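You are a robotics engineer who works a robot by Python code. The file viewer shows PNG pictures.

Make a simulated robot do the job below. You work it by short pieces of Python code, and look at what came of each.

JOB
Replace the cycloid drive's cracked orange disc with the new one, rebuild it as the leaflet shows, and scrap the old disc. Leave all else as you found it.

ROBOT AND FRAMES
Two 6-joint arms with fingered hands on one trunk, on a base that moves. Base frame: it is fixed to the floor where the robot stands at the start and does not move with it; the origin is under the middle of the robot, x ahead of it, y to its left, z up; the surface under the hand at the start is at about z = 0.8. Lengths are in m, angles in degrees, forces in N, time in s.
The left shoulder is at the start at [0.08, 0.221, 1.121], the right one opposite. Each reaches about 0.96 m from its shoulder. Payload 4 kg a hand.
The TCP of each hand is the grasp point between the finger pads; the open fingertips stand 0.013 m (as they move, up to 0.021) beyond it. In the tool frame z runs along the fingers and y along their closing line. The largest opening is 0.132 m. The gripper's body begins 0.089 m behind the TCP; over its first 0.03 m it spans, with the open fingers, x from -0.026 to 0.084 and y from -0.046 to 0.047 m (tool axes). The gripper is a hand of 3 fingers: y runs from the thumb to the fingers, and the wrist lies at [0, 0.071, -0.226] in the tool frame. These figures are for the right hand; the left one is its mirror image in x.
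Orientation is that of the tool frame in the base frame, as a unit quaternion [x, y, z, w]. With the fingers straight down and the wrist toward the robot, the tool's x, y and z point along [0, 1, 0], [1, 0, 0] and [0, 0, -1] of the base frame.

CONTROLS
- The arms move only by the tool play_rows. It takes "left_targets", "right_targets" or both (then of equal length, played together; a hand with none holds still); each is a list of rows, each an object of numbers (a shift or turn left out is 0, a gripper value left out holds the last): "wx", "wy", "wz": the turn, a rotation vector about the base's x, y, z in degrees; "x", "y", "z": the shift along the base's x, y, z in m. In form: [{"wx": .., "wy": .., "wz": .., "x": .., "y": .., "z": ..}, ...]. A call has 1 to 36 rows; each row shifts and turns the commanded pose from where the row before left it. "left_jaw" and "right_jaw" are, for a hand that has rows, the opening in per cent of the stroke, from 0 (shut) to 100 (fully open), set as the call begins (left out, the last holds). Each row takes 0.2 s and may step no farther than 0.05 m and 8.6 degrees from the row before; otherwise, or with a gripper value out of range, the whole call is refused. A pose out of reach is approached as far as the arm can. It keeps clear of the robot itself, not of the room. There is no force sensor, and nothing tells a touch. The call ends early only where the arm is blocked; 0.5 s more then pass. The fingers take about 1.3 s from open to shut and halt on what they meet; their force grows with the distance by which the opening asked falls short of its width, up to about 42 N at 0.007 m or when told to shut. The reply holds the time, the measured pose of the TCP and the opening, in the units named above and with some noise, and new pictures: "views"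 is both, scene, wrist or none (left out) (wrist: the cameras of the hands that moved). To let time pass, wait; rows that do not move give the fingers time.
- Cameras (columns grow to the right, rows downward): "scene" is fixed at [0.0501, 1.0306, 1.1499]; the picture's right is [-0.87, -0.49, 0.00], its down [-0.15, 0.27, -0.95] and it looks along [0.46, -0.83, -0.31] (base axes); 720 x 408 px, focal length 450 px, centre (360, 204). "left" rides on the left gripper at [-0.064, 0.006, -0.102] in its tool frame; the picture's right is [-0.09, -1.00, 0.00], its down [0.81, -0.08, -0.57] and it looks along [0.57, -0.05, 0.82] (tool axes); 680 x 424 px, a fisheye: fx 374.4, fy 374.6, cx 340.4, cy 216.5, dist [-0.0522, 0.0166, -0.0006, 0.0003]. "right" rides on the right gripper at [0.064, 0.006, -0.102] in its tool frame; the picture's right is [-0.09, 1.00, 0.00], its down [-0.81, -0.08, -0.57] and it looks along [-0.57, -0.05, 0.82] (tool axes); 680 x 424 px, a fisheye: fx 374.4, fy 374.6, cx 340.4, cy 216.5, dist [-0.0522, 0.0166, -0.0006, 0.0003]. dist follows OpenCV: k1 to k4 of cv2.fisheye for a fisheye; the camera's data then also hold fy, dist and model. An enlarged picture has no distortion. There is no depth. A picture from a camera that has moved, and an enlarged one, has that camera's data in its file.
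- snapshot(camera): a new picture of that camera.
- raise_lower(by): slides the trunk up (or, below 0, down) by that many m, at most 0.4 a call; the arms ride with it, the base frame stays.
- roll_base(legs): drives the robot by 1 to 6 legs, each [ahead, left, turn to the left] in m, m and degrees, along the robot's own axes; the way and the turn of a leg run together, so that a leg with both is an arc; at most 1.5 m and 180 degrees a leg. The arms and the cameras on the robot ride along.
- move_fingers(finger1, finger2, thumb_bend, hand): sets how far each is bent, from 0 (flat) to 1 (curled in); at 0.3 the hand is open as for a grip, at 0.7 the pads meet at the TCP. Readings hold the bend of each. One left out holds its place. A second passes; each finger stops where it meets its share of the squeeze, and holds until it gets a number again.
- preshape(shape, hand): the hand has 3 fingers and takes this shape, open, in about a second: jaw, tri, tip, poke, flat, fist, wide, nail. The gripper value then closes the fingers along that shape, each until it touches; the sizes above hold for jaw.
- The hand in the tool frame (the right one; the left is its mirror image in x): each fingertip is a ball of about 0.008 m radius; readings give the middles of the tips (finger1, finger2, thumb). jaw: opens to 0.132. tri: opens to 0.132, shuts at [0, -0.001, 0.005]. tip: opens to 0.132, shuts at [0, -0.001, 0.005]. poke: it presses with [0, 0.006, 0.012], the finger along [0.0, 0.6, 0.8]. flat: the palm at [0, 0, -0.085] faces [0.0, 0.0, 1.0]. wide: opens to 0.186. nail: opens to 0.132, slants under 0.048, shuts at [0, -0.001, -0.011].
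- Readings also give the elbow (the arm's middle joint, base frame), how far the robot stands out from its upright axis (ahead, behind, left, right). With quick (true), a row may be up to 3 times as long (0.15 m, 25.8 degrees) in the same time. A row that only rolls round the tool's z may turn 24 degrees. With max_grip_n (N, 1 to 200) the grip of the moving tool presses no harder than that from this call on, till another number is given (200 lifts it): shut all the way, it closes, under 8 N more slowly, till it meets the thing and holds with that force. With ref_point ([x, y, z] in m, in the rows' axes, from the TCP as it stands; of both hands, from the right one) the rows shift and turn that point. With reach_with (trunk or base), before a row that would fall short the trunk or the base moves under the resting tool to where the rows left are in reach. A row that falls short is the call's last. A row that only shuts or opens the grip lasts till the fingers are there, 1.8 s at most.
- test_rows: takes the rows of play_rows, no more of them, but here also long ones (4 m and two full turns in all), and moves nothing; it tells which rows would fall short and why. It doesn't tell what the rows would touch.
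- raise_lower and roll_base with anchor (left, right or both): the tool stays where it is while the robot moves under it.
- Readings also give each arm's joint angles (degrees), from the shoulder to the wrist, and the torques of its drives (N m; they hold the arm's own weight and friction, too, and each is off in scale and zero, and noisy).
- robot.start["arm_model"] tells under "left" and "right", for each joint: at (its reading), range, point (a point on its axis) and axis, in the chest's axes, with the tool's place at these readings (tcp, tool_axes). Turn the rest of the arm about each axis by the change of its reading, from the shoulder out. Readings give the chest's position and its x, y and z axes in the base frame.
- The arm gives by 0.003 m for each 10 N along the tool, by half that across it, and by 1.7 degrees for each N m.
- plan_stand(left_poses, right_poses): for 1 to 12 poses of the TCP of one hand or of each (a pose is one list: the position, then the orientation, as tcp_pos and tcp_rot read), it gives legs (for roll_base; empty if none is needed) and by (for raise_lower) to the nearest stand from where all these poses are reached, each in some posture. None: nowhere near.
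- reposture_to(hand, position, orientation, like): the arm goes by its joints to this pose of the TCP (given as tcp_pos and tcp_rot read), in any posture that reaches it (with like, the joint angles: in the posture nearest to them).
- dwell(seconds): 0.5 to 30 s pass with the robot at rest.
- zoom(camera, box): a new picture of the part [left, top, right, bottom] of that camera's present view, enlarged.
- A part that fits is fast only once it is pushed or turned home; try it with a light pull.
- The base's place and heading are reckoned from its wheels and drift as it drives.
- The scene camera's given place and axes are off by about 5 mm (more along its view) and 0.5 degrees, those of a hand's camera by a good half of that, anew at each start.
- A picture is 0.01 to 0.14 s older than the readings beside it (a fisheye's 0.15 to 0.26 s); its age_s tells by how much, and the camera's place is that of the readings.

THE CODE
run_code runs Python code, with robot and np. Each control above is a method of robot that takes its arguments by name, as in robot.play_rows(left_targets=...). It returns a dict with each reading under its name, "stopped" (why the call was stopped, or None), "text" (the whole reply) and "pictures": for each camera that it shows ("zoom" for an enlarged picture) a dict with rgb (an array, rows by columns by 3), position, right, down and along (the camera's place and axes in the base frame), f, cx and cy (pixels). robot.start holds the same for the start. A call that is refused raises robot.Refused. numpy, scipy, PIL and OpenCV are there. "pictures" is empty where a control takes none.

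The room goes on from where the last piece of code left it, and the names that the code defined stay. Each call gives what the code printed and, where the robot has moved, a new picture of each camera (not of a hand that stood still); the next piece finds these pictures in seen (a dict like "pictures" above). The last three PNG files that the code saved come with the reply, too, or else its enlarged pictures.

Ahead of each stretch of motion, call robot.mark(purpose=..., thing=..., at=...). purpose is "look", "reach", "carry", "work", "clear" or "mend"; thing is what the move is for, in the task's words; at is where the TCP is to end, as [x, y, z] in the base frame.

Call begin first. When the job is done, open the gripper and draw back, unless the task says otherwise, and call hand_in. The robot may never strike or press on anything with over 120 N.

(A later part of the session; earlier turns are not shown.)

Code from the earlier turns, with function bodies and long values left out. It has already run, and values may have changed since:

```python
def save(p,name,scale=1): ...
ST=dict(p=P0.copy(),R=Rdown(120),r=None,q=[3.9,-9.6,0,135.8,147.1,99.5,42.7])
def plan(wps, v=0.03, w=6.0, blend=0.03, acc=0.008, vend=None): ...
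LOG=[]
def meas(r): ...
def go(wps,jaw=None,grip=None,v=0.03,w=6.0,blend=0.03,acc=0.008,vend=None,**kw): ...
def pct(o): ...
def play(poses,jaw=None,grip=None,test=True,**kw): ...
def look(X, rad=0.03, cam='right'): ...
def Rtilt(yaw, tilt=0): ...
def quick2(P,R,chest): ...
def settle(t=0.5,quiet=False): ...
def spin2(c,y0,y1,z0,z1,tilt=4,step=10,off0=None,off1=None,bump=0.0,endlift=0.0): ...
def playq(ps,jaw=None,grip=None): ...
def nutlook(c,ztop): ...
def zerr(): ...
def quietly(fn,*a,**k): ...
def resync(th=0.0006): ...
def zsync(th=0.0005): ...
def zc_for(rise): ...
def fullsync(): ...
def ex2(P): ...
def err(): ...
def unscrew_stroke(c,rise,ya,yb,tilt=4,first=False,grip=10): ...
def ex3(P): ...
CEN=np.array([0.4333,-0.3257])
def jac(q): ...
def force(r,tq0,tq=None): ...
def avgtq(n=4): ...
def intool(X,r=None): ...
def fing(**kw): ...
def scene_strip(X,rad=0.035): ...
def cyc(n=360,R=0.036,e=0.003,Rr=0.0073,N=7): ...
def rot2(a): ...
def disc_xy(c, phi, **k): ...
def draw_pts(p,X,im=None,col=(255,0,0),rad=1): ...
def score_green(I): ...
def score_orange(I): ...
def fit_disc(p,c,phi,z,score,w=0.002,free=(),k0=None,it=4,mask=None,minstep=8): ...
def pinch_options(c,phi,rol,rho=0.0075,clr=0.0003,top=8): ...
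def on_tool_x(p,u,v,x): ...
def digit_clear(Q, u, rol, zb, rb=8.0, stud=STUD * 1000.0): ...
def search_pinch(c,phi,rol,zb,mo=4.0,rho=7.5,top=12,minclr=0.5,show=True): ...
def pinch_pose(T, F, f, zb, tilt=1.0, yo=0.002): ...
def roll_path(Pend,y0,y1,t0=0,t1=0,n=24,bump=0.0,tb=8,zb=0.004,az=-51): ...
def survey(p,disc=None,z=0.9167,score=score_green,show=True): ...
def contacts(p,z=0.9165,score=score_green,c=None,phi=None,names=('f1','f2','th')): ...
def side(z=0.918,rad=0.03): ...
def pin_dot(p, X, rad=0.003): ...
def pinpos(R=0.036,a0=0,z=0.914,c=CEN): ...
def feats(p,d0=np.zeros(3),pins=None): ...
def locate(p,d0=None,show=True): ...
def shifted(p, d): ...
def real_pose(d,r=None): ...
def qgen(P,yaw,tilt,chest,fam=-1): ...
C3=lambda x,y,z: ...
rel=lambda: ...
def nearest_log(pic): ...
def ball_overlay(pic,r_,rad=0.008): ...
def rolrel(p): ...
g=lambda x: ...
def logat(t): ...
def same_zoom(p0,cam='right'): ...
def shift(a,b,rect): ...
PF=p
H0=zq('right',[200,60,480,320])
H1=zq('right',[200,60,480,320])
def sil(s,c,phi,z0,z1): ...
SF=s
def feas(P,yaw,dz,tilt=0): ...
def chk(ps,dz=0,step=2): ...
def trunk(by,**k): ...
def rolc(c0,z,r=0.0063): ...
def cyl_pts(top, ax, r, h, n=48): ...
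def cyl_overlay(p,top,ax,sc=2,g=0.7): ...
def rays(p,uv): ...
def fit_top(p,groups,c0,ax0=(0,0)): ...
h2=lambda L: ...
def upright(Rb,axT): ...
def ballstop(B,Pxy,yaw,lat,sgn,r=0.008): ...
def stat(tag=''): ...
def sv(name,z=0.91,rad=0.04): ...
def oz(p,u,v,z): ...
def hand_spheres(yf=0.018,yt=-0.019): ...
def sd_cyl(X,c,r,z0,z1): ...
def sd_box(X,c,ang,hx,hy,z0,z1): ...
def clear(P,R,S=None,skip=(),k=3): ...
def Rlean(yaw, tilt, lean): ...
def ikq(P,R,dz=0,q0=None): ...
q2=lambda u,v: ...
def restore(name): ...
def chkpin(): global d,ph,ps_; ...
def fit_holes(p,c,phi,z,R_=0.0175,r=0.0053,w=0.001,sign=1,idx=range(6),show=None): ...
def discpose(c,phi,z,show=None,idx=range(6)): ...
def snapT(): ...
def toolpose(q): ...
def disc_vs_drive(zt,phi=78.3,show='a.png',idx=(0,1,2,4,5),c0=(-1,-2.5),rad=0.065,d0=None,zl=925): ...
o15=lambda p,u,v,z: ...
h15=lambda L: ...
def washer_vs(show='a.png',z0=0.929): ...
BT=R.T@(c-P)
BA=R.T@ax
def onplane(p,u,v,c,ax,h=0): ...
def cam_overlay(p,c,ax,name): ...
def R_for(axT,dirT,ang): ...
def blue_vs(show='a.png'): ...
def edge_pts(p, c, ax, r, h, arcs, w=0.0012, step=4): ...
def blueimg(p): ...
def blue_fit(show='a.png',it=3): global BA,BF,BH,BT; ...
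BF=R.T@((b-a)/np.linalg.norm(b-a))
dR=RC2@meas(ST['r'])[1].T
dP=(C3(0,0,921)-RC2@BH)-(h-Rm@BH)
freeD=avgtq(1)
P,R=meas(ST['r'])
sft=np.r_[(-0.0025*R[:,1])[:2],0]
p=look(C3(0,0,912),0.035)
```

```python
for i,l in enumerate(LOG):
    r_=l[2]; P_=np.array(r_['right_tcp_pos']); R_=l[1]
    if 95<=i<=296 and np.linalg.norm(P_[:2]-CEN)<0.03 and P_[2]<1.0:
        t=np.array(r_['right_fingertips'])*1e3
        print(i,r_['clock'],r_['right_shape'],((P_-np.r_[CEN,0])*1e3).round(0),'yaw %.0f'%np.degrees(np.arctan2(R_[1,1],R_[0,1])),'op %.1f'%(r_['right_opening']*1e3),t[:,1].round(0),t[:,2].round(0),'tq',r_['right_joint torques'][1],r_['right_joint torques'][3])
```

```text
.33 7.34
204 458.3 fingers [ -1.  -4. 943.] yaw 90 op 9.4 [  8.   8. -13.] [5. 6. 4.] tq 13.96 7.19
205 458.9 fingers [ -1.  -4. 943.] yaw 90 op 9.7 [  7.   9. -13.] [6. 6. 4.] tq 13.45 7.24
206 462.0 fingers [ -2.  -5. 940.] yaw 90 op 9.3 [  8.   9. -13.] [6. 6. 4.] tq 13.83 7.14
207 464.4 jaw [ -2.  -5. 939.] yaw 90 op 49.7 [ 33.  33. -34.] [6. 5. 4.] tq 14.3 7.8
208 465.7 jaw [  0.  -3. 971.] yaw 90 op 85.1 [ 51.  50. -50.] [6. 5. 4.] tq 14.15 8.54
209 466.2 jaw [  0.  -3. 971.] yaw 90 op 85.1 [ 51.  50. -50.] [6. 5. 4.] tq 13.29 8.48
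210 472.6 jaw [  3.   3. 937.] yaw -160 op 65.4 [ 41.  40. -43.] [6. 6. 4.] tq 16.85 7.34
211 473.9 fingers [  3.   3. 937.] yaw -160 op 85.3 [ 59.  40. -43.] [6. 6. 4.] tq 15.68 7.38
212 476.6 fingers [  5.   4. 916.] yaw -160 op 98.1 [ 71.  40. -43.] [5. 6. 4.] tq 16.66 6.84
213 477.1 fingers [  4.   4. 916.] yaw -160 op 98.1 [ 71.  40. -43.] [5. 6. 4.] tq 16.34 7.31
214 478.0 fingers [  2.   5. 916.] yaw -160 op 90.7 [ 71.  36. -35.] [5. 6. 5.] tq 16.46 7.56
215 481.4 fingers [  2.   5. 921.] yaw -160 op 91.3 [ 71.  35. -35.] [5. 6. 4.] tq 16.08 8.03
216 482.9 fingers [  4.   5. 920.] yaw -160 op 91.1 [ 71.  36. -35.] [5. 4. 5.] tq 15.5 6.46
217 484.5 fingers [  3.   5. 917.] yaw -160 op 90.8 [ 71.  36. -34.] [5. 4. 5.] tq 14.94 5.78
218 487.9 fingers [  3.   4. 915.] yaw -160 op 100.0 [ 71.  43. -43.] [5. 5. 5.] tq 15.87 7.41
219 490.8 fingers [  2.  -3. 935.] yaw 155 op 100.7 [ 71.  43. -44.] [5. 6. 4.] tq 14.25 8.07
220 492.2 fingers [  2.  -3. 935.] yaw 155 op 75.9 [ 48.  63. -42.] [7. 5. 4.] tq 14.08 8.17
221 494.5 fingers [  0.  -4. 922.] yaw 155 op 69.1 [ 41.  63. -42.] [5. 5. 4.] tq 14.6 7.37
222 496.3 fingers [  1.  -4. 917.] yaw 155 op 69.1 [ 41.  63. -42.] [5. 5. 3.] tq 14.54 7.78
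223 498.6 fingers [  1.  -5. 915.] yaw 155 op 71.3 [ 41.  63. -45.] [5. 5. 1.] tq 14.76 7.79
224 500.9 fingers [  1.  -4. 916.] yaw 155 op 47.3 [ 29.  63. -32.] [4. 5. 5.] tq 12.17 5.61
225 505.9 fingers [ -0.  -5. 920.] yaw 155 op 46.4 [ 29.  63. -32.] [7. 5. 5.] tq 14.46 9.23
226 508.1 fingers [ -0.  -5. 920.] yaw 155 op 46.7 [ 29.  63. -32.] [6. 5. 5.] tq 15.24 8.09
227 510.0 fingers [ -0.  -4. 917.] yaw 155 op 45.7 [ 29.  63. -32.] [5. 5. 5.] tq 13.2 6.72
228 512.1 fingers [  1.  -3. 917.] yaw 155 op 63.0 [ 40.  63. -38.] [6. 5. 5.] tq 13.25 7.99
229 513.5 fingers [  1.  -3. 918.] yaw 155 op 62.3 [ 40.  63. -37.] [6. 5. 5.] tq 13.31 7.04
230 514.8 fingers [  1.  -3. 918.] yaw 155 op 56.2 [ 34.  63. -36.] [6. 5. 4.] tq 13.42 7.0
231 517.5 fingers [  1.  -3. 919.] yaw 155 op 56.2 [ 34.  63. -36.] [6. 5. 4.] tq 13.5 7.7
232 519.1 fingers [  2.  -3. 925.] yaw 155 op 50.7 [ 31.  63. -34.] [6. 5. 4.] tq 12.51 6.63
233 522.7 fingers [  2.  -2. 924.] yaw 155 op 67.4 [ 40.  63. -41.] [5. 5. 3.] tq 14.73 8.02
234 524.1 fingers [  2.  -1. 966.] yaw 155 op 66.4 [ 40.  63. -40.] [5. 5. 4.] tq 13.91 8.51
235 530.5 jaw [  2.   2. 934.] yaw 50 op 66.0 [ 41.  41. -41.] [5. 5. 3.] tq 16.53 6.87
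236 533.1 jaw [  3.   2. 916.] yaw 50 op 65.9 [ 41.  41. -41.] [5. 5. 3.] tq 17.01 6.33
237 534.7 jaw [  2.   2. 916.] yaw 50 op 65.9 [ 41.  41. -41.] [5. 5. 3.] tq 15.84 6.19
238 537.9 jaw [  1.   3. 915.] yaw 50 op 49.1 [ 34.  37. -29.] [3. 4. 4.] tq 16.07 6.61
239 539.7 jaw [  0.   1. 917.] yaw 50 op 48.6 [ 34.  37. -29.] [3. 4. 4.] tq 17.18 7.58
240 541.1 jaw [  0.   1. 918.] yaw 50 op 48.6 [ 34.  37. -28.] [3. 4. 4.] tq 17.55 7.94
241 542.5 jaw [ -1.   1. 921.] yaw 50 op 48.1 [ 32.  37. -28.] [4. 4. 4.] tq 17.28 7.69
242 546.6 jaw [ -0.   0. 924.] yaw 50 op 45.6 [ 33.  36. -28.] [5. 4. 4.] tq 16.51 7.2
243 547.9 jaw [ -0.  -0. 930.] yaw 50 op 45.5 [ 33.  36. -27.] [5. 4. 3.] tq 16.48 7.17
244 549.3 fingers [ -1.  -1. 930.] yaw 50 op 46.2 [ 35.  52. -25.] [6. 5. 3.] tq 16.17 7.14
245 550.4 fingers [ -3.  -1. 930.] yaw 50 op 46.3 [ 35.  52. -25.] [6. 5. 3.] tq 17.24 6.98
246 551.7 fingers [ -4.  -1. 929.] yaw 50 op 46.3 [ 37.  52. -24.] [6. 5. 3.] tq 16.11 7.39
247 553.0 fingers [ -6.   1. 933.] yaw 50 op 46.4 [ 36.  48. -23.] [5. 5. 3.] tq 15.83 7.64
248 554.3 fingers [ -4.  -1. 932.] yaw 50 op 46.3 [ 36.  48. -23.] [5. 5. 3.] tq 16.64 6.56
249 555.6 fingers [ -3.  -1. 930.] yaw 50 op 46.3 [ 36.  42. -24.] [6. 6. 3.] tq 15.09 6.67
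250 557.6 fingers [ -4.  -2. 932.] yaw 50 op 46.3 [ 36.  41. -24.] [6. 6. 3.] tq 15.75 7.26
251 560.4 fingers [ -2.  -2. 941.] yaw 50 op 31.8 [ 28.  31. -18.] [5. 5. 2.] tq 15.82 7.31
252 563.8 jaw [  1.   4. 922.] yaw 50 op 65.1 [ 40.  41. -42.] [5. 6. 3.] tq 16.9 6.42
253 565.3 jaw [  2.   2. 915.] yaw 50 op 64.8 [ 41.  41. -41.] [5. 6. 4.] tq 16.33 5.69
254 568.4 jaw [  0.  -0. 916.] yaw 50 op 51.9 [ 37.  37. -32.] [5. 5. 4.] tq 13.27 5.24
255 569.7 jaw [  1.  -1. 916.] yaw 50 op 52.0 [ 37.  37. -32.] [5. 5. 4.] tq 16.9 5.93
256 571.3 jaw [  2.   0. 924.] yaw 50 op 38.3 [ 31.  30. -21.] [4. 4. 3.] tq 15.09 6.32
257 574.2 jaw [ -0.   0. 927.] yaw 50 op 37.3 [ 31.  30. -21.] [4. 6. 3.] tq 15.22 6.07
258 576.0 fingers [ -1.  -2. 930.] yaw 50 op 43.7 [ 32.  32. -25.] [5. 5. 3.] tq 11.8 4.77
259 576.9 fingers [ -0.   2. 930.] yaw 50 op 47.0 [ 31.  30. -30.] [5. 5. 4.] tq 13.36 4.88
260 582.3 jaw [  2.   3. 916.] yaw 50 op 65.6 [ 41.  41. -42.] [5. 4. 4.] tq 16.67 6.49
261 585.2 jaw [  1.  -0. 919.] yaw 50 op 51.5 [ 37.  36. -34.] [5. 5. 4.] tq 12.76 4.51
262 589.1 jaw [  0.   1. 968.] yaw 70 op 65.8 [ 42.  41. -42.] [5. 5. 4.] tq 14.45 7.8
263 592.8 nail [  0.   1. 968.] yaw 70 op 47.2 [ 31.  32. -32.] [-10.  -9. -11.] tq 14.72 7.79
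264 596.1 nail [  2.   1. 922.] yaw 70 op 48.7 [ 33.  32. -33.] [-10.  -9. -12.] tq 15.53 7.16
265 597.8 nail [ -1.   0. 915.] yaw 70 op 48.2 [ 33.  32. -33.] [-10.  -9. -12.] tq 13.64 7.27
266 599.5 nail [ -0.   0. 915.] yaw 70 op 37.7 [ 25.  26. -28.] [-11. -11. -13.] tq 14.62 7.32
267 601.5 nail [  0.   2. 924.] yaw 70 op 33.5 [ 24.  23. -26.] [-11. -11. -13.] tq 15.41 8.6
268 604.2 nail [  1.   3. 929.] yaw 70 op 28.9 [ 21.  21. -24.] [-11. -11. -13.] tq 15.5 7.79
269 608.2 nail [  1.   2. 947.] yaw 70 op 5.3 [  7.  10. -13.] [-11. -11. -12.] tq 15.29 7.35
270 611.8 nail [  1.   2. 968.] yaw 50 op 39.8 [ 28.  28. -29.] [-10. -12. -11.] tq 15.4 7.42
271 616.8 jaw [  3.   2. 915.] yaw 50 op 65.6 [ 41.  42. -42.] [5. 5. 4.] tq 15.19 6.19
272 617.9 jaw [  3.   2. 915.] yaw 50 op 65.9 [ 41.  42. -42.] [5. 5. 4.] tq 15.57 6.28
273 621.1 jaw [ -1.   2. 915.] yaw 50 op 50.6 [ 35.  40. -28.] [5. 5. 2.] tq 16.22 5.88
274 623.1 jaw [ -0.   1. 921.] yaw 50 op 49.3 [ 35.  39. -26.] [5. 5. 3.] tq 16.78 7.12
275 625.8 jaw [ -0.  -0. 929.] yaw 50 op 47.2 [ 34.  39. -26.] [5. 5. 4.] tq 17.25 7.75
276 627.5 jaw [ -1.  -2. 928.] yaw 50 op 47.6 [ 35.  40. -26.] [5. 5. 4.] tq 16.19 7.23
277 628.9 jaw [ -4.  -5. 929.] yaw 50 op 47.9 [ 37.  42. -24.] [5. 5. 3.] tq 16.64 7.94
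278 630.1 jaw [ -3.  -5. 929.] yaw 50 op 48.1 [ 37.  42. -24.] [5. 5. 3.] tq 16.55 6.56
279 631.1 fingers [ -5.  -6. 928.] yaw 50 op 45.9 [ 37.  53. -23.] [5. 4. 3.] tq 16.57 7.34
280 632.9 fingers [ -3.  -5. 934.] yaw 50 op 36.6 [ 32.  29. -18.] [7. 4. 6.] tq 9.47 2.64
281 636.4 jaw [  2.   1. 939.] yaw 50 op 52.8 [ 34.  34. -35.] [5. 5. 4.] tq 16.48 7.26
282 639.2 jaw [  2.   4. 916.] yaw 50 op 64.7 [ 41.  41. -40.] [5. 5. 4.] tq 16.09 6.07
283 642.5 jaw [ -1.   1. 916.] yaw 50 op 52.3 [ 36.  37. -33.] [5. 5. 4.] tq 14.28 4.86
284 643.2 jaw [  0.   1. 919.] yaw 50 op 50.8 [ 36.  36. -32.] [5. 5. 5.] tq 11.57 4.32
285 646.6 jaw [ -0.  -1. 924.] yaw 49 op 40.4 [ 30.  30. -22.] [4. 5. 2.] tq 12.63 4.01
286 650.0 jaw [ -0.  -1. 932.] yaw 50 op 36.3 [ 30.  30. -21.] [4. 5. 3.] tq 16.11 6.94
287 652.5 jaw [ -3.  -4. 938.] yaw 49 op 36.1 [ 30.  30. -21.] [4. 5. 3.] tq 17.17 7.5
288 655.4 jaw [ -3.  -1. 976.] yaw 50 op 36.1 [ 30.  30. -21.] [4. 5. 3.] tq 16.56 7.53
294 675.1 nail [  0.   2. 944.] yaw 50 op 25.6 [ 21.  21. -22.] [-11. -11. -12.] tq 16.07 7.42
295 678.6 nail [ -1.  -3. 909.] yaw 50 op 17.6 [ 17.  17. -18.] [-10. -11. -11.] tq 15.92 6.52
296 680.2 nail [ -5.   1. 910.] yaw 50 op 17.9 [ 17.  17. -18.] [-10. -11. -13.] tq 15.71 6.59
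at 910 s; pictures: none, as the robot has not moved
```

```python
def plog(a,b,near=True):
  for i,l in enumerate(LOG):
    r_=l[2]; P_=np.array(r_['right_tcp_pos']); R_=l[1]
    if a<=i<=b:
        t=np.array(r_['right_fingertips'])*1e3
        print(i,r_['clock'],r_['right_shape'][:3],((P_-np.r_[CEN,0])*1e3).round(0),'c%.0f'%(l[0][2]*1e3),'y%.0f'%np.degrees(np.arctan2(R_[1,1],R_[0,1])),'op%.1f'%(r_['right_opening']*1e3),t[:,1].round(0),t[:,2].round(0),r_['right_joint torques'][1],r_['right_joint torques'][3])
plog(150,204); plog(288,294)
```

```text
150 384.9 jaw [  1.  -3. 936.] c936 y105 op44.0 [ 31.  30. -32.] [6. 6. 5.] 13.49 7.84
151 385.4 jaw [  1.  -3. 935.] c936 y105 op44.0 [ 31.  30. -32.] [6. 6. 5.] 13.98 8.27
152 385.9 jaw [  1.  -3. 936.] c937 y105 op44.0 [ 31.  30. -32.] [6. 6. 5.] 14.07 7.58
153 387.1 jaw [ -0.  -4. 937.] c937 y105 op26.5 [ 23.  24. -21.] [5. 6. 5.] 11.25 5.94
154 387.6 jaw [  1.  -3. 942.] c937 y105 op23.3 [ 19.  19. -15.] [4. 3. 2.] 6.72 2.56
155 389.0 jaw [ -0.  -2. 945.] c944 y105 op21.7 [ 18.  19. -15.] [3. 3. 4.] 11.35 6.53
156 389.5 jaw [ -0.  -3. 945.] c944 y105 op18.9 [ 14.  15. -12.] [3. 4. 2.] 11.32 6.05
157 390.8 jaw [  0.  -3. 943.] c944 y105 op46.8 [ 31.  32. -32.] [6. 5. 4.] 14.43 7.83
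158 392.2 jaw [ -0.  -3. 978.] c978 y105 op46.5 [ 31.  31. -32.] [5. 5. 4.] 13.26 8.35
159 393.1 nai [ -1.  -3. 978.] c978 y105 op129.7 [ 73.  73. -74.] [5. 5. 4.] 13.88 8.15
160 395.3 nai [ -1.  -3. 978.] c978 y105 op43.3 [ 29.  30. -31.] [-11. -11. -12.] 13.47 8.18
161 395.8 nai [ -1.  -3. 978.] c978 y105 op44.5 [ 29.  30. -31.] [-11. -11. -12.] 13.55 8.3
162 398.0 nai [ -0.  -3. 934.] c936 y73 op38.9 [ 28.  27. -28.] [-10. -11. -12.] 15.75 7.52
163 398.5 nai [ -1.  -3. 934.] c936 y73 op38.9 [ 28.  27. -28.] [-10. -11. -12.] 14.67 7.43
164 400.7 nai [ -1.  -1. 922.] c923 y73 op38.9 [ 28.  27. -28.] [-10. -11. -12.] 15.61 7.37
165 401.2 nai [ -1.  -1. 922.] c923 y73 op38.9 [ 28.  27. -28.] [-10. -11. -12.] 15.21 7.61
166 401.9 nai [ -1.  -0. 920.] c921 y73 op38.9 [ 28.  27. -28.] [-10. -11. -12.] 15.81 7.15
167 402.4 nai [ -1.  -0. 920.] c921 y73 op38.9 [ 28.  27. -28.] [-10. -11. -12.] 14.71 7.27
168 403.8 nai [ -0.  -0. 921.] c921 y73 op25.8 [ 19.  19. -21.] [-12. -11. -14.] 13.28 6.46
169 404.4 nai [ -0.  -0. 921.] c921 y73 op25.1 [ 19.  19. -21.] [-12. -11. -14.] 12.6 6.1
170 405.6 nai [ -1.  -0. 925.] c927 y73 op23.7 [ 19.  19. -21.] [-12. -11. -14.] 15.35 7.78
171 406.2 nai [ -1.  -1. 925.] c927 y73 op23.3 [ 19.  19. -21.] [-12. -11. -14.] 15.37 7.68
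172 407.4 nai [  1.  -1. 930.] c932 y73 op23.3 [ 19.  19. -21.] [-12. -11. -14.] 16.04 7.97
173 407.9 nai [  1.  -1. 931.] c932 y73 op23.3 [ 19.  19. -21.] [-12. -11. -14.] 15.73 7.97
174 410.7 nai [  0.  -1. 942.] c944 y73 op23.6 [ 19.  20. -20.] [-12. -11. -13.] 14.62 7.92
175 412.9 nai [ -1.   0. 964.] c966 y73 op23.6 [ 19.  20. -20.] [-12. -11. -13.] 14.87 8.16
176 418.7 nai [-38. 337. 812.] c812 y73 op23.6 [ 19.  20. -20.] [-12. -11. -13.] 6.3 6.48
177 420.1 nai [-38. 336. 802.] c804 y73 op23.6 [ 19.  20. -20.] [-12. -11. -13.] 6.88 6.39
178 421.5 nai [-38. 336. 802.] c804 y73 op43.8 [ 31.  30. -31.] [-10. -10. -12.] 5.87 6.4
179 423.6 nai [-38. 330. 850.] c850 y73 op43.3 [ 31.  30. -31.] [-10. -10. -12.] 5.89 7.08
180 429.2 jaw [ -2.  -3. 975.] c975 y90 op36.8 [ 27.  26. -27.] [6. 5. 5.] 13.71 8.62
181 429.7 jaw [ -2.  -3. 975.] c975 y90 op36.8 [ 27.  26. -27.] [6. 5. 5.] 14.21 8.06
182 431.6 jaw [ -1.  -5. 938.] c939 y90 op36.8 [ 27.  26. -27.] [6. 5. 5.] 14.84 7.92
183 432.1 jaw [ -0.  -5. 938.] c939 y90 op36.8 [ 27.  26. -27.] [6. 5. 5.] 14.34 8.07
184 433.7 jaw [ -0.  -5. 938.] c939 y90 op7.3 [ 11.  11. -10.] [4. 4. 3.] 14.35 8.2
185 434.2 jaw [ -0.  -5. 938.] c939 y90 op6.7 [ 11.   9. -10.] [4. 5. 3.] 14.09 7.87
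186 435.8 jaw [ -1.  -4. 947.] c946 y90 op6.1 [ 10.   9. -10.] [5. 5. 4.] 13.04 7.31
187 436.3 jaw [ -1.  -4. 947.] c946 y90 op6.1 [ 10.   9. -11.] [5. 5. 3.] 12.59 6.88
188 443.6 jaw [ -1.  -4. 947.] c946 y90 op33.2 [ 24.  24. -25.] [6. 6. 4.] 14.77 7.75
189 444.1 jaw [ -1.  -4. 947.] c946 y90 op33.2 [ 24.  24. -25.] [6. 6. 4.] 14.25 7.62
190 445.2 jaw [  5.  -2. 939.] c939 y90 op33.2 [ 24.  24. -25.] [6. 6. 4.] 14.94 7.33
191 445.7 jaw [  5.  -2. 939.] c939 y90 op33.2 [ 24.  24. -25.] [6. 6. 4.] 14.39 7.63
192 447.0 fin [  5.  -2. 939.] c939 y90 op14.9 [ 15.  24. -12.] [7. 6. 4.] 14.37 7.93
193 447.5 fin [  7.  -1. 941.] c939 y90 op11.8 [15. 24. -8.] [7. 6. 4.] 11.97 6.44
194 449.7 fin [  6.  -2. 939.] c939 y90 op35.8 [ 24.  24. -26.] [5. 6. 4.] 14.17 8.08
195 450.2 fin [  6.  -2. 940.] c939 y90 op36.2 [ 24.  24. -25.] [5. 6. 4.] 14.53 8.05
196 451.4 fin [ -4.  -7. 938.] c939 y90 op36.2 [ 24.  24. -25.] [5. 6. 4.] 13.84 7.94
197 451.9 fin [ -4.  -7. 938.] c939 y90 op36.2 [ 24.  24. -25.] [5. 6. 4.] 14.45 8.13
198 452.8 fin [ -2.  -5. 938.] c940 y90 op36.2 [ 24.  24. -25.] [5. 6. 4.] 13.83 8.33
199 453.3 fin [ -2.  -6. 939.] c940 y90 op36.2 [ 24.  24. -25.] [5. 6. 4.] 14.66 7.72
200 454.3 fin [ -2.  -5. 939.] c940 y90 op10.8 [ 11.  10. -13.] [5. 6. 4.] 14.0 7.68
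201 454.8 fin [ -2.  -4. 939.] c940 y90 op9.0 [  8.   9. -13.] [5. 5. 4.] 13.66 7.4
202 455.4 fin [ -1.  -5. 940.] c940 y90 op10.4 [  9.   8. -13.] [5. 6. 4.] 13.04 6.7
203 457.8 fin [ -1.  -4. 943.] c944 y90 op9.0 [  8.   8. -13.] [5. 6. 4.] 14.33 7.34
204 458.3 fin [ -1.  -4. 943.] c944 y90 op9.4 [  8.   8. -13.] [5. 6. 4.] 13.96 7.19
288 655.4 jaw [ -3.  -1. 976.] c978 y50 op36.1 [ 30.  30. -21.] [4. 5. 3.] 16.56 7.53
289 660.9 jaw [-105.  167.  848.] c850 y50 op36.1 [ 30.  30. -21.] [4. 5. 3.] 7.34 6.83
290 663.9 jaw [-102.  165.  840.] c839 y50 op36.1 [ 30.  30. -21.] [4. 5. 3.] 8.11 7.15
291 665.9 jaw [-103.  164.  836.] c836 y50 op36.5 [ 30.  30. -20.] [4. 5. 3.] 7.17 6.33
292 667.4 jaw [-104.  165.  834.] c837 y50 op49.7 [ 30.  32. -36.] [5. 5. 5.] 7.04 6.73
293 670.3 jaw [-106.  163.  876.] c875 y50 op65.1 [ 41.  39. -43.] [5. 5. 4.] 6.11 7.19
294 675.1 nai [  0.   2. 944.] c945 y50 op25.6 [ 21.  21. -22.] [-11. -11. -12.] 16.07 7.42
at 910 s; pictures: none, as the robot has not moved
```

```python
import linecache
keys=sorted([k for k in linecache.cache if k.startswith('code')],key=lambda k:int(k[4:])); print(len(keys),keys[:3],keys[-3:])
src={int(k[4:]):''.join(linecache.cache[k][2]) for k in keys}
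hit=[k for k,v in src.items() if '915.4' in v]; print(hit)
k0=[k for k in hit if k<285][-1]
for k in range(k0,k0+14):
    if k in src: print('#####',k); print(src[k][:1100])
```

```text
331 ['code0', 'code1', 'code2'] ['code328', 'code329', 'code330']
[154, 178, 179, 330]
##### 179
play([(C3(0.9,2.8,915.4),ST['R'])],test=False); hold(1,jaw=0,grip=12); settle(quiet=True); print(rel(),force(ST['r'],free6)[0]); S7=side()
robot.mark(purpose='carry',thing='output flange',at=[0.362,-0.085,0.82])
go([(C3(0.2,0.9,918.5),Rtilt(49.5,-1.0)),(C3(0.0,0.6,923.0),None)],v=0.002,acc=0.002,blend=0.001); settle(quiet=True); print(rel(),ST['r']['right_bend'],ST['r']['right_fingertips'],force(ST['r'],free6)[0])
p=look(np.r_[CEN,0.925],0.05); save(ball_overlay(p,ST['r']),'a.png')
save(np.vstack([S7,side(0.925)]),'b.png',1.2)

##### 180
robot.mark(purpose='carry',thing='green disc with the output flange on it',at=[0.329,-0.158,0.82])
go([(C3(-0.2,0.6,930.0),None)],v=0.002,acc=0.002); settle(quiet=True); print(rel(),ST['r']['right_bend'],ST['r']['right_fingertips'],force(ST['r'],free6)[0])
p=look(np.r_[CEN,0.928],0.05); save(ball_overlay(p,ST['r']),'a.png'); G0=zq('right',[200,80,480,320])
S8=side(0.922); save(S8,'b.png',1.4)

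##### 181
go([(C3(-0.2-5*u3[0],0.6-5*u3[1],929.5),None)],v=0.002,acc=0.0015); settle(quiet=True); print(rel(),ST['r']['right_bend'],ST['r']['right_fingertips'],force(ST['r'],free6)[0])
G1=zq('right',[200,80,480,320]); save(np.hstack([G0['rgb'],G1['rgb']]),'a.png')
S9=side(0.922); save(S9,'b.png',1.4)

##### 182
go([(C3(-0.2-9*u3[0],0.6-9*u3[1],929.7),None)],v=0.002,acc=0.0015); settle(quiet=True); print(rel(),ST['r']['right_bend'],ST['r']['right_fingertips'],force(ST['r'],free6)[0])
G2=zq('right',[200,80,480,320]); save(np.hstack([G1['rgb'],G2['rgb']]),'a.png')
S9=side(0.922); save(S9,'b.png',1.4)

##### 183
robot.mark(purpose='mend',thing='roller riding between the fingers',at=C3(-0.2-7.5*u3[0],0.6-7.5*u3[1],928).tolist())
go([(C3(-0.2-7.5*u3[0],0.6-7.5*u3[1],928.3),None)],v=0.002,acc=0.0015)
fing(finger2=0.43); settle(quiet=True); print(rel(),ST['r']['right_bend'],ST['r']['right_fingertips'],force(ST['r'],free6)[0])
G3=zq('right',[200,80,480,320]); save(np.hstack([G2['rgb'],G3['rgb']]),'a.png')
S9=side(0.922); save(S9,'b.png',1.4)

##### 184
fing(finger1=0.78,finger2=0.78,thumb_bend=0.82)
for i in range(2):
    settle(quiet=True); print(rel(),ST['r']['right_bend'],ST['r']['right_fingertips'],force(ST['r'],free6)[0])
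G4=zq('right',[200,80,480,320]); save(np.hstack([G3['rgb'],G4['rgb']]),'a.png')
S9=side(0.922); save(S9,'b.png',1.4)

##### 185
robot.mark(purpose='mend',thing='green disc with the output flange on it',at=C3(1.0,2.8,915).tolist())
play([(C3(-5.1,-5.1,933),ST['R']),(C3(-4,-3.8,937),ST['R']),(C3(-1.5,-0.5,939),ST['R']),(C3(0.9,2.8,939),Rtilt(49.5,-0.5))],jaw=pct(0.052),grip=12,test=False); settle(quiet=True)
p=look(np.r_[CEN,0.917],0.055); d=locate(p); save(p,'a.png'); q=shifted(p,d)
c,rr,inl=fit_circle(q,[CEN[0]+0.001,CEN[1]+0.001,0.9233],0.024,w=0.002); print('flange',((c[:2]-CEN)*1e3).round(1),rr,inl)
x,n,inl,E,B=fit_disc(q,CEN+[0.0007,0.002],110,0.9167,score_green,w=0.002,k0=DK); print('green',(x[:2]-CEN*1e3).round(1),x[2].round(1),n,inl)
save(side(),'b.png',1.3); print(rel())

##### 186
robot.mark(purpose='reach',thing='green disc with the output flange on it',at=C3(0.8,3.0,915).tolist())
ps=[(ST['p'].copy(),ST['R'])]*2+plan([(C3(0.8,3.1,915.3),None)],v=0.008,acc=0.004,vend=0.002)
play(ps,jaw=pct(0.0655),grip=12); settle(quiet=True); print(rel(),force(ST['r'],free6)[0])
p=look(np.r_[CEN,0.917],0.055); d=locate(p); print('tips rel',((tips_now()-np.r_[CEN,0]-d)*1e3).round(1)); save(p,'a.png')
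save(side(),'b.png')

##### 187
play([(C3(0.6,2.7,915.0),ST['R'])]*2,jaw=0,grip=12,test=False); hold(1,jaw=0,grip=12); settle(quiet=True); print(rel(),ST['r']['right_fingertips'],force(ST['r'],free6)[0]); S7=side()
ok=ST['r']['right_fingertips'][2][1]>-0.0305
if ok:
    robot.mark(purpose='carry',thing='green disc with the output flange on it',at=[0.329,-0.158,0.823])
    go([(C3(0.1,1.0,918.5),Rtilt(49.5,-1.0)),(C3(0.0,0.7,923.0),None)],v=0.002,acc=0.002,blend=0.001); settle(quiet=True); print(rel(),ST['r']['right_bend'],ST['r']['right_fingertips'],force(ST['r'],free6)[0])
p=look(np.r_[CEN,0.925],0.05); save(ball_overlay(p,ST['r']),'a.png')
save(np.vstack([S7,side(0.925)]),'b.png',1.2)

##### 188
settle(quiet=True); print(rel(),ST['r']['right_opening'],ST['r']['right_bend'],ST['r']['right_fingertips'],force(ST['r'],free6)[0])
p=look(np.r_[CEN,0.93],0.045); d=locate(p); save(ball_overlay(p,ST['r']),'a.png'); PF=p
s=look(np.r_[CEN,0.928],0.03,'scene'); SF=s; save((255*(s['rgb']/255.)**0.65).astype(np.uint8),'b.png',1.5)
print('tips rel',((tips_now()-np.r_[CEN,0]-d)*1e3).round(1))

##### 189
robot.mark(purpose='carry',thing='output flange',at=[0.362,-0.085,0.82])
tp=np.array([0,-0.023,0.008]); piv=ST['p']+ST['R']@tp+[0,0,0.0035]
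Rn=Rtilt(49.5,7.5); go([(piv-Rn@tp,Rn)],v=0.002,w=1.6,acc=0.0015); settle(1.0,quiet=True)
print(((ST['p']-np.r_[CEN,0])*1e3).round(1),rel(),ST['r']['right_opening'],ST['r']['right_bend'],ST['r']['right_fingertips'],force(ST['r'],free6)[0])
p=look(np.r_[CEN,0.93],0.045); save(ball_overlay(p,ST['r']),'a.png'); PF=p
s=look(np.r_[CEN,0.928],0.03,'scene'); SF=s; save((255*(s['rgb']/255.)**0.65).astype(np.uint8),'b.png',1.5)

##### 190
robot.mark(purpose='carry',thing='green disc with the output flange in it',at=[0.329,-0.158,0.82])
fp=np.array([0,0.026,0.002]); piv=ST['p']+ST['R']@fp+[-0.0003,-0.0018,0.004]
Rn=Rtilt(49.5,0.5); P1=piv-Rn@fp
go([(P1,Rn),(P1+[0,0,0.006],None)],v=0.002,w=1.6,acc=0.0015,blend=0.002); settle(0.5,quiet=True)
print(((ST['p']-np.r_[CEN,0])*1e3).round(1),rel(),ST['r']['right_opening'],ST['r']['right_bend'],ST['r']['right_fingertips'],force(ST['r'],free6)[0])
p=look(np.r_[CEN,0.935],0.045); save(ball_overlay(p,ST['r']),'a.png'); PF=p
s=look(np.r_[CEN,0.932],0.03,'scene'); SF=s; save((255*(s['rgb']/255.)**0.65).astype(np.uint8),'b.png',1.5)

##### 191
robot.mark(purpose='carry',thing='output flange',at=[0.362,-0.085,0.82])
pv=C3(0.5,1.5,917); tl=ST['R'].T@(pv-ST['p']); Rn=Rtilt(49.5,12.5); P1=pv+[0,0,0.005]-Rn@tl
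print(((P1-np.r_[CEN,0])*1e3).round(1))
go([(P1,Rn)],v=0.002,w=1.8,acc=0.0015); settle(0.5,quiet=True)
print(rel(),ST['r']['right_opening'],ST['r']['right_bend'],ST['r']['right_fingertips'],force(ST['r'],free6)[0])
p=look(np.r_[CEN,0.935],0.045); save(ball_overlay(p,ST['r']),'a.png'); PF=p
s=look(np.r_[CEN,0.932],0.03,'scene'); SF=s; save((255*(s['rgb']/255.)**0.65).astype(np.uint8),'b.png',1.5)

##### 192
robot.mark(purpose='carry',thing='green disc with the output flange in it',at=[0.327,-0.161,0.832])
H0=zq('right',[200,60,480,320])
go([(C3(-2.5,-2.5,950),None),(C3(-2.5,-1.5,978),Rtilt(49.5,6))],v=0.005,w=1.5,acc=0.002,blend=0.005); settle(0.5,quiet=True)
print(rel(),ST['r']['right_opening'],ST['r']['right_bend'],ST['r']['right_fingertips'])
H1=zq('right',[200,60,480,320]); save(np.hstack([H0['rgb'],H1['rgb']]),'a.png')
s=look(np.r_[CEN,0.965],0.035,'scene'); save((255*(s['rgb']/255.)**0.65).astype(np.uint8),'b.png',1.5)
at 910 s; pictures: none, as the robot has not moved
```

```python
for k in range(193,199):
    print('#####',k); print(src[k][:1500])
save(np.hstack([H0['rgb'],H1['rgb']]),'a.png')
save((255*(SF['rgb']/255.)**0.65).astype(np.uint8),'b.png',2)
save(PF,'c.png',1.5)
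```

```text
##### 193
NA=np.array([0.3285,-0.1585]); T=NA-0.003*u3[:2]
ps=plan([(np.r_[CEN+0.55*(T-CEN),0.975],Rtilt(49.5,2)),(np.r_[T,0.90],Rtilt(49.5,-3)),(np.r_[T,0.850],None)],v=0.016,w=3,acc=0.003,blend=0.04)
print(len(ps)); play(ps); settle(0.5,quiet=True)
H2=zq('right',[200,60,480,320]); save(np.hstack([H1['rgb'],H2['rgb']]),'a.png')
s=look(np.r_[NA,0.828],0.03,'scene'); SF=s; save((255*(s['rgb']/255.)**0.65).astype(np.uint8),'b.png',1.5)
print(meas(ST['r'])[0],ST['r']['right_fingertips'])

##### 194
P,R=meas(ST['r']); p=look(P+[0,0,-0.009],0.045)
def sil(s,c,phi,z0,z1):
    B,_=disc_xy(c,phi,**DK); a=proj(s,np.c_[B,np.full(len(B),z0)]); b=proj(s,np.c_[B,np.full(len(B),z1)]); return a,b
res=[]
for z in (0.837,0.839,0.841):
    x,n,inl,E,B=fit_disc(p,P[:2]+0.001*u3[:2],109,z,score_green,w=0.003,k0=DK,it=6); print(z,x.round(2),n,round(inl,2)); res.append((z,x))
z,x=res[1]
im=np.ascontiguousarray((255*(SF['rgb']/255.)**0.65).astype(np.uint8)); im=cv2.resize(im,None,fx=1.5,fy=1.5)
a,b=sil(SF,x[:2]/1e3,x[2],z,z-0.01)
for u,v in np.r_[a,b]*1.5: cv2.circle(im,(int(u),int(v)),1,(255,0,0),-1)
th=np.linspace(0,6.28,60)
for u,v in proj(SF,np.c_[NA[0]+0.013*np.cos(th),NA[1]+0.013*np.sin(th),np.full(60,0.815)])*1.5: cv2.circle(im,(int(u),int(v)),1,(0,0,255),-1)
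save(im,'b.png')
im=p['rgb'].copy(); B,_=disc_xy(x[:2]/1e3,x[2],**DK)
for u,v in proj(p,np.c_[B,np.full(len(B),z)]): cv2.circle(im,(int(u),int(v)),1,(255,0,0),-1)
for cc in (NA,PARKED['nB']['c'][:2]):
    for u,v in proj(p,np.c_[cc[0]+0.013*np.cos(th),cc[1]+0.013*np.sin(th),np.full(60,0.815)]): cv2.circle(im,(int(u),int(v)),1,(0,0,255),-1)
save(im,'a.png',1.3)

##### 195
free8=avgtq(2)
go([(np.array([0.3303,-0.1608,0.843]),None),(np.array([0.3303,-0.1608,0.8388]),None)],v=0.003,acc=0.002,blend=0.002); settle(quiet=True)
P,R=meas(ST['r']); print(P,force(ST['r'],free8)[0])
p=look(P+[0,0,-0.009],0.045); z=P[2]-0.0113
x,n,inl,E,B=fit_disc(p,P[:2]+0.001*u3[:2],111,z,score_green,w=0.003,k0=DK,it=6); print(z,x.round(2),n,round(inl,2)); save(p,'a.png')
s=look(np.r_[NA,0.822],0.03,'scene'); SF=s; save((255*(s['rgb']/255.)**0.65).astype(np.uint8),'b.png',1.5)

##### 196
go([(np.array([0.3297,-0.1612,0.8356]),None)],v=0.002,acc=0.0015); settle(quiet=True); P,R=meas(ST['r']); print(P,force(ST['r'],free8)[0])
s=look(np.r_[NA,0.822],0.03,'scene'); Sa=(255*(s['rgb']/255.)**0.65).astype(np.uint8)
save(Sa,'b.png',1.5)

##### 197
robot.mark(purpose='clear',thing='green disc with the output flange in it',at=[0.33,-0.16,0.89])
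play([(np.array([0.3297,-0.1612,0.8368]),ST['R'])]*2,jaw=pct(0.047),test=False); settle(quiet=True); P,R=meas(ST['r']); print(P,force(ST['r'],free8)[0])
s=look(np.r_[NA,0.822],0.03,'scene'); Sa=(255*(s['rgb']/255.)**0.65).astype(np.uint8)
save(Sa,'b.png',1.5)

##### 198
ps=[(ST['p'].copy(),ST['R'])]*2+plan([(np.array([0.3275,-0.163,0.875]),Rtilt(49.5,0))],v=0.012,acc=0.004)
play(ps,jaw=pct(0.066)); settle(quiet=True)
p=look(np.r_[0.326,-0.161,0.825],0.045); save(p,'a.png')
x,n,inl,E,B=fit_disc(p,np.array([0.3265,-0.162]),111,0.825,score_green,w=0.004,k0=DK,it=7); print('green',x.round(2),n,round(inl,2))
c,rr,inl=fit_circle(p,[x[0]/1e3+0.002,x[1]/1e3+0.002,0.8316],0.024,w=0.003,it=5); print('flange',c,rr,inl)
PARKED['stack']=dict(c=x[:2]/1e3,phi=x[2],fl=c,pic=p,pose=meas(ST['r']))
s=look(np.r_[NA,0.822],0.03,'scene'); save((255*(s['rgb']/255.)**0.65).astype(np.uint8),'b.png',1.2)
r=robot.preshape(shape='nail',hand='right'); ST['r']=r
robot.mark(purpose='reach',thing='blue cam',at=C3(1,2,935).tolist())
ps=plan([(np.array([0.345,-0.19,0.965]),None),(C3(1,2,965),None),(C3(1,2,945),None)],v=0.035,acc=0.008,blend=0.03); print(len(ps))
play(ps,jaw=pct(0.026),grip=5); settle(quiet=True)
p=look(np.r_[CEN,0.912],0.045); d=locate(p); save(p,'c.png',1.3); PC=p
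at 910 s; pictures: a.png, b.png, c.png
```

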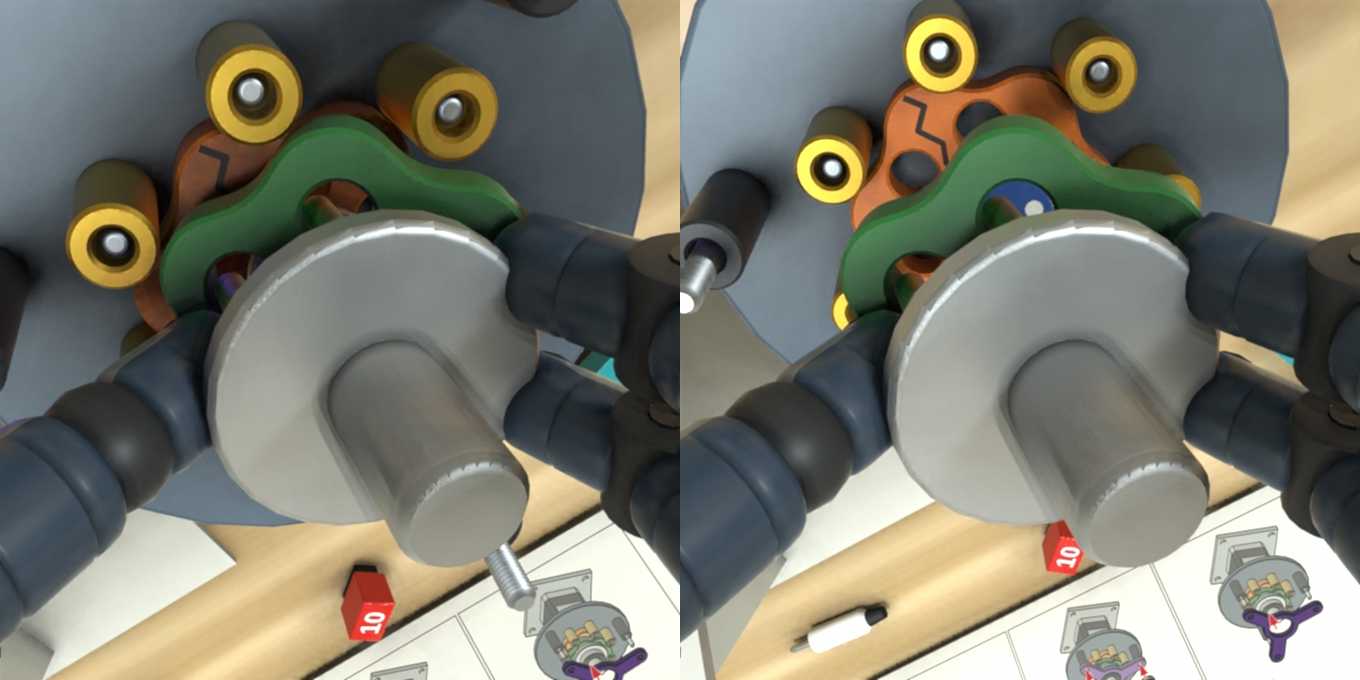

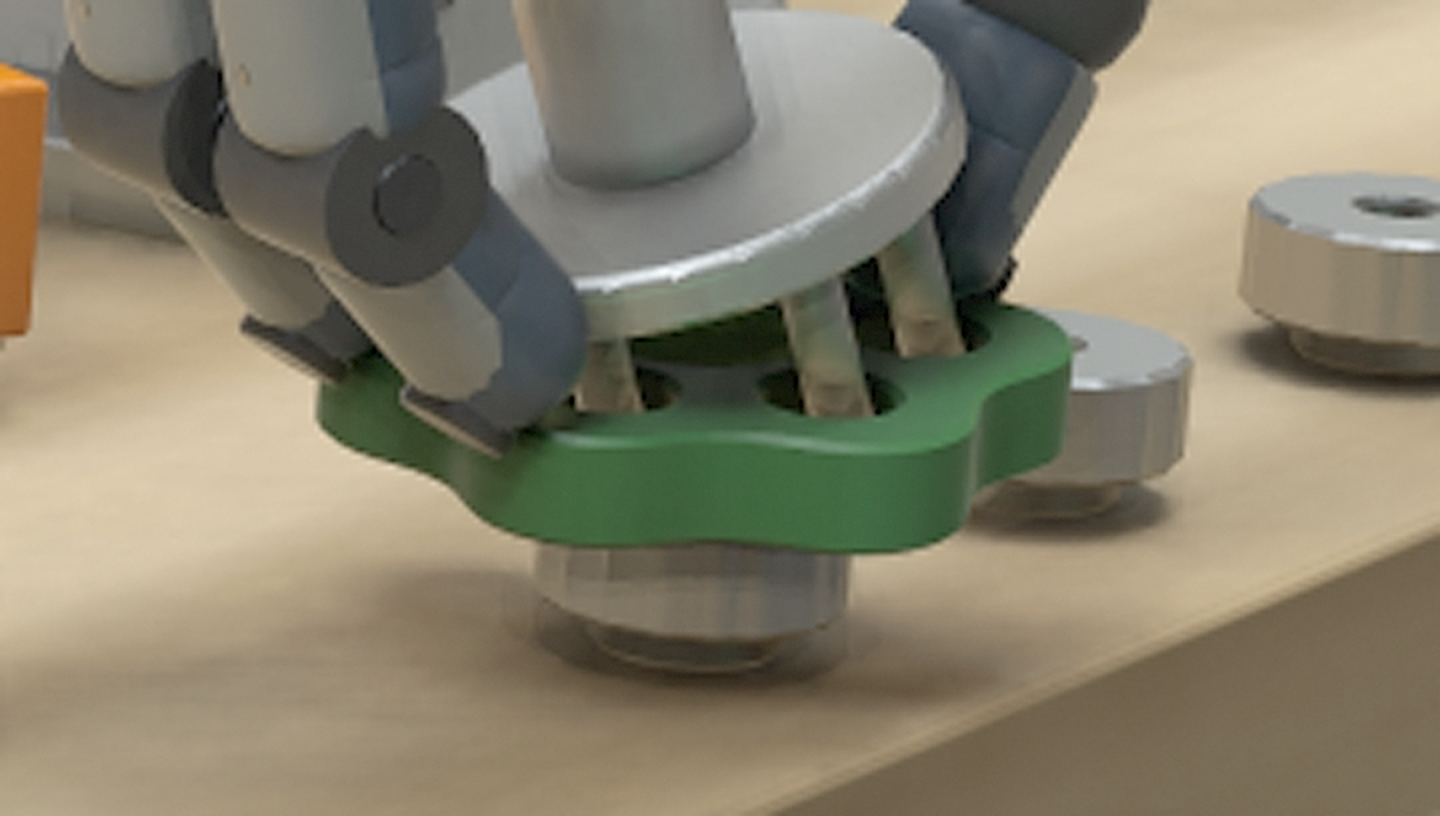

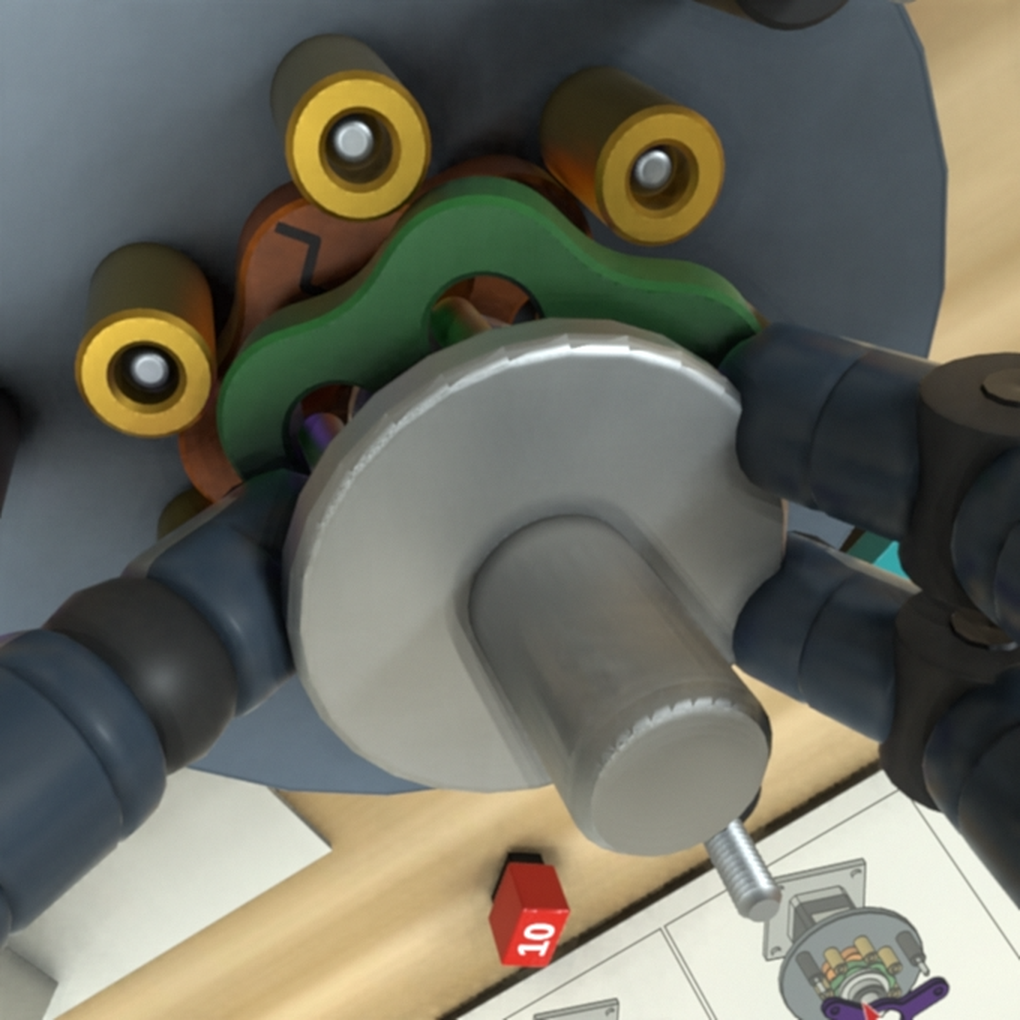

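```python
import re
for k in range(78,179):
    if k in src:
        L=[l.strip()[:230] for l in src[k].split('\n') if re.search(r'grip=|fing\(|preshape',l)]
        if L: print('#',k,' | '.join(L)[:420])
```

```text
# 88 r=robot.preshape(shape='jaw',hand='right'); brief(r)
# 90 hold(1,jaw=pct(0.006),grip=6)
# 95 r=go([((0.4387,-0.3275,0.9392),None)],v=0.004,acc=0.003,vend=0.002,grip=8)
# 96 def fing(**kw): | r=fing(finger1=0.70,thumb_bend=0.70); print(r['text'][:300])
# 97 r=fing(finger1=0.60,thumb_bend=0.60)
# 98 r=go([((0.4302,-0.3310,0.9392),None)],v=0.004,acc=0.003,vend=0.002,grip=14)
# 99 r=fing(finger1=0.70,finger2=0.70,thumb_bend=0.685)
# 111 r=playq(ps+dn,jaw=pct(0.066),grip=8) | r=fing(finger1=0.32)
# 113 r=fing(finger2=0.58,thumb_bend=0.58)
# 118 r=fing(finger2=0.49,thumb_bend=0.49) | r=go([((P[0],P[1],0.944),None),((Pg[0],Pg[1],0.946),Rtilt(-185,0.5)),((Pg[0],Pg[1],0.944),Rg),((Pg[0],Pg[1],0.935),Rg)],v=0.012,w=8,acc=0.005,vend=0.003,blend=0.006,grip=18) | r=fing(finger1=0.505,finger2=0.36,thumb_bend=0.50)
# 121 r=fing(finger1=0.60,thumb_bend=0.60)
# 124 r=play([(ST['p']+[0,-0.0005,-0.0005],ST['R']),(ST['p']+[0,-0.001,-0.001],ST['R']),(ST['p']+[0,-0.001,-0.001],ST['R'])],grip=10,test=False); print(force(r,free4)[0])
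# 125 r=go([(np.array([0.4346,-0.3295,0.9175]),None)],v=0.003,acc=0.003,grip=30) | r=fing(finger1=0.515,thumb_bend=0.525)
# 126 r=fing(finger1=0.572,thumb_bend=0.557)
# 130 r=fing(finger1=0.50,thumb_bend=0.51) | r=go([((0.4345,-0.328,0.968),None)],v=0.015,acc=0.006,vend=0.008,grip=10)
# 133 hold(1,jaw=0,grip=10)
# 136 r=fing(finger2=0.465)
# 140 r=fing(finger2=0.57)
# 141 r=fing(finger2=0.60); st(1,free6)
# 153 play(ps,jaw=pct(0.066),grip=12); settle(quiet=True); print(rel())
# 155 hold(1,jaw=0,grip=12); settle(quiet=True); print(rel(),ST['r']['right_bend'],ST['r']['right_fingertips'])
# 156 go([(C3(1.7,2.0,917.2),Rtilt(49.5,-1.0))],v=0.002,acc=0.002,jaw=0,grip=12); settle(quiet=True); print(rel(),ST['r']['right_bend'],ST['r']['right_fingertips'])
# 160 fing(thumb_bend=0.588)
# 164 play(ps,jaw=pct(0.066),grip=10); settle(quiet=True); print(rel())
# 165 hold(1,jaw=0,grip=10); settle(quiet=True); print(rel(),ST['r']['right_bend'],ST['r']['right_fingertips'])
# 168 play(ps,jaw=pct(0.066),grip=8) | r=robot.preshape(shape='nail',hand='right'); ST['r']=r
# 171 hold(1,jaw=0,grip=7); settle(quiet=True); print(rel(),force(ST['r'],free7)[0],ST['r']['right_opening'],ST['r']['right_fingertips'])
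# 177 r=robot.preshape(shape='jaw',hand='right'); ST['r']=r
# 178 play(ps,jaw=pct(0.066),grip=12); settle(quiet=True); print(rel(),force(ST['r'],free6)[0])
at 910 s; pictures: none, as the robot has not moved
```

```python
F0=np.array([0.3292,-0.1605,0.859]); YF=100; RF=Rtilt(YF,4.5)
robot.mark(purpose='clear',thing='blue cam',at=list(map(float,C3(0,0,954))))
r=trunk(0.04)
p=look(C3(0,0,912),0.035); save(p,'b.png',1.2)
tgt=np.r_[(F0-RF@np.array([0,0.002,-0.0115]))[:2]+[0.0022,0.0022],0.872]
robot.mark(purpose='reach',thing='output flange',at=[float(tgt[0]),float(tgt[1]),0.835])
ps=plan([(ST['p']+[0,0,0.022],None),(np.array([0.35,-0.195,0.965]),RF),(tgt+[0,0,0.04],RF),(tgt,RF)],v=0.03,w=6,blend=0.035,acc=0.008,vend=0.006)
print(len(ps),chk(ps),sorted(clear(P,R,hand_spheres(0.022,-0.023),k=1)[0] for P,R in ps)[:4])
r=play(ps,jaw=pct(0.028),grip=15)
r=settle()
pf=look(F0+[0,0,-0.02],0.045); save(pf,'a.png',1.5)
s=look(F0+[0,0,-0.025],0.04,'scene'); save((255*(s['rgb']/255.)**0.7).astype(np.uint8),'c.png',2)
```

```text
t 910.9 stop None pos [ 0.4333 -0.3257  0.9537] err mm [-1.8 -2.5  0. ] rot err [ 0.23 -0.36 -0.3 ] open 0.0164 bend [0.71, 0.71, 0.51] 
   q [45.9, 19.7, 0.0, 73.2, -29.0, -61.7, -135.6] tq [-0.34, 13.89, 1.34, 7.93, -0.34, 0.53, 0.04] chz 1.5389 
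   tips [[0.0115, 0.0159, -0.0111], [-0.0119, 0.0163, -0.0103], [0.0, -0.0173, -0.0116]]
14 [(73, -62, 0.0), (80, -66, 0.0), (90, -69, 0.0), (99, -71, 0.0), (102, -69, 0.0), (98, -63, 0.0), (94, -59, 0.0), (93, -59, 0.0)] [(18.2, 'stack'), (21.6, 'stack'), (27.0, 'studA'), (28.7, 'studA')]
t 914.0 stop None pos [ 0.3299 -0.1624  0.873 ] err mm [-1.7 -3.   1. ] rot err [ 0.03 -0.5  -0.26] open 0.0279 bend [0.66, 0.67, 0.48] 
   q [43.4, -7.4, 0.0, 94.3, -23.4, -58.9, -136.1] tq [0.46, 4.97, 1.45, 7.46, -0.37, 0.63, 0.1] chz 1.5372 
   tips [[0.0122, 0.0219, -0.0095], [-0.0117, 0.0216, -0.0115], [0.0, -0.0232, -0.0122]]
t 914.5 stop None pos [ 0.3298 -0.1625  0.873 ] err mm [-1.8 -3.1  1. ] rot err [ 0.03 -0.5  -0.26] open 0.0279 bend [0.66, 0.67, 0.48] 
   q [43.4, -7.5, 0.0, 94.3, -23.4, -58.9, -136.1] tq [0.09, 4.09, 1.28, 8.16, -0.27, 0.51, 0.07] chz 1.5372 
   tips [[0.0122, 0.0219, -0.0095], [-0.0117, 0.0216, -0.0115], [0.0, -0.0232, -0.0122]]
at 914 s; pictures: scene, right, left, b.png, a.png, c.png
```

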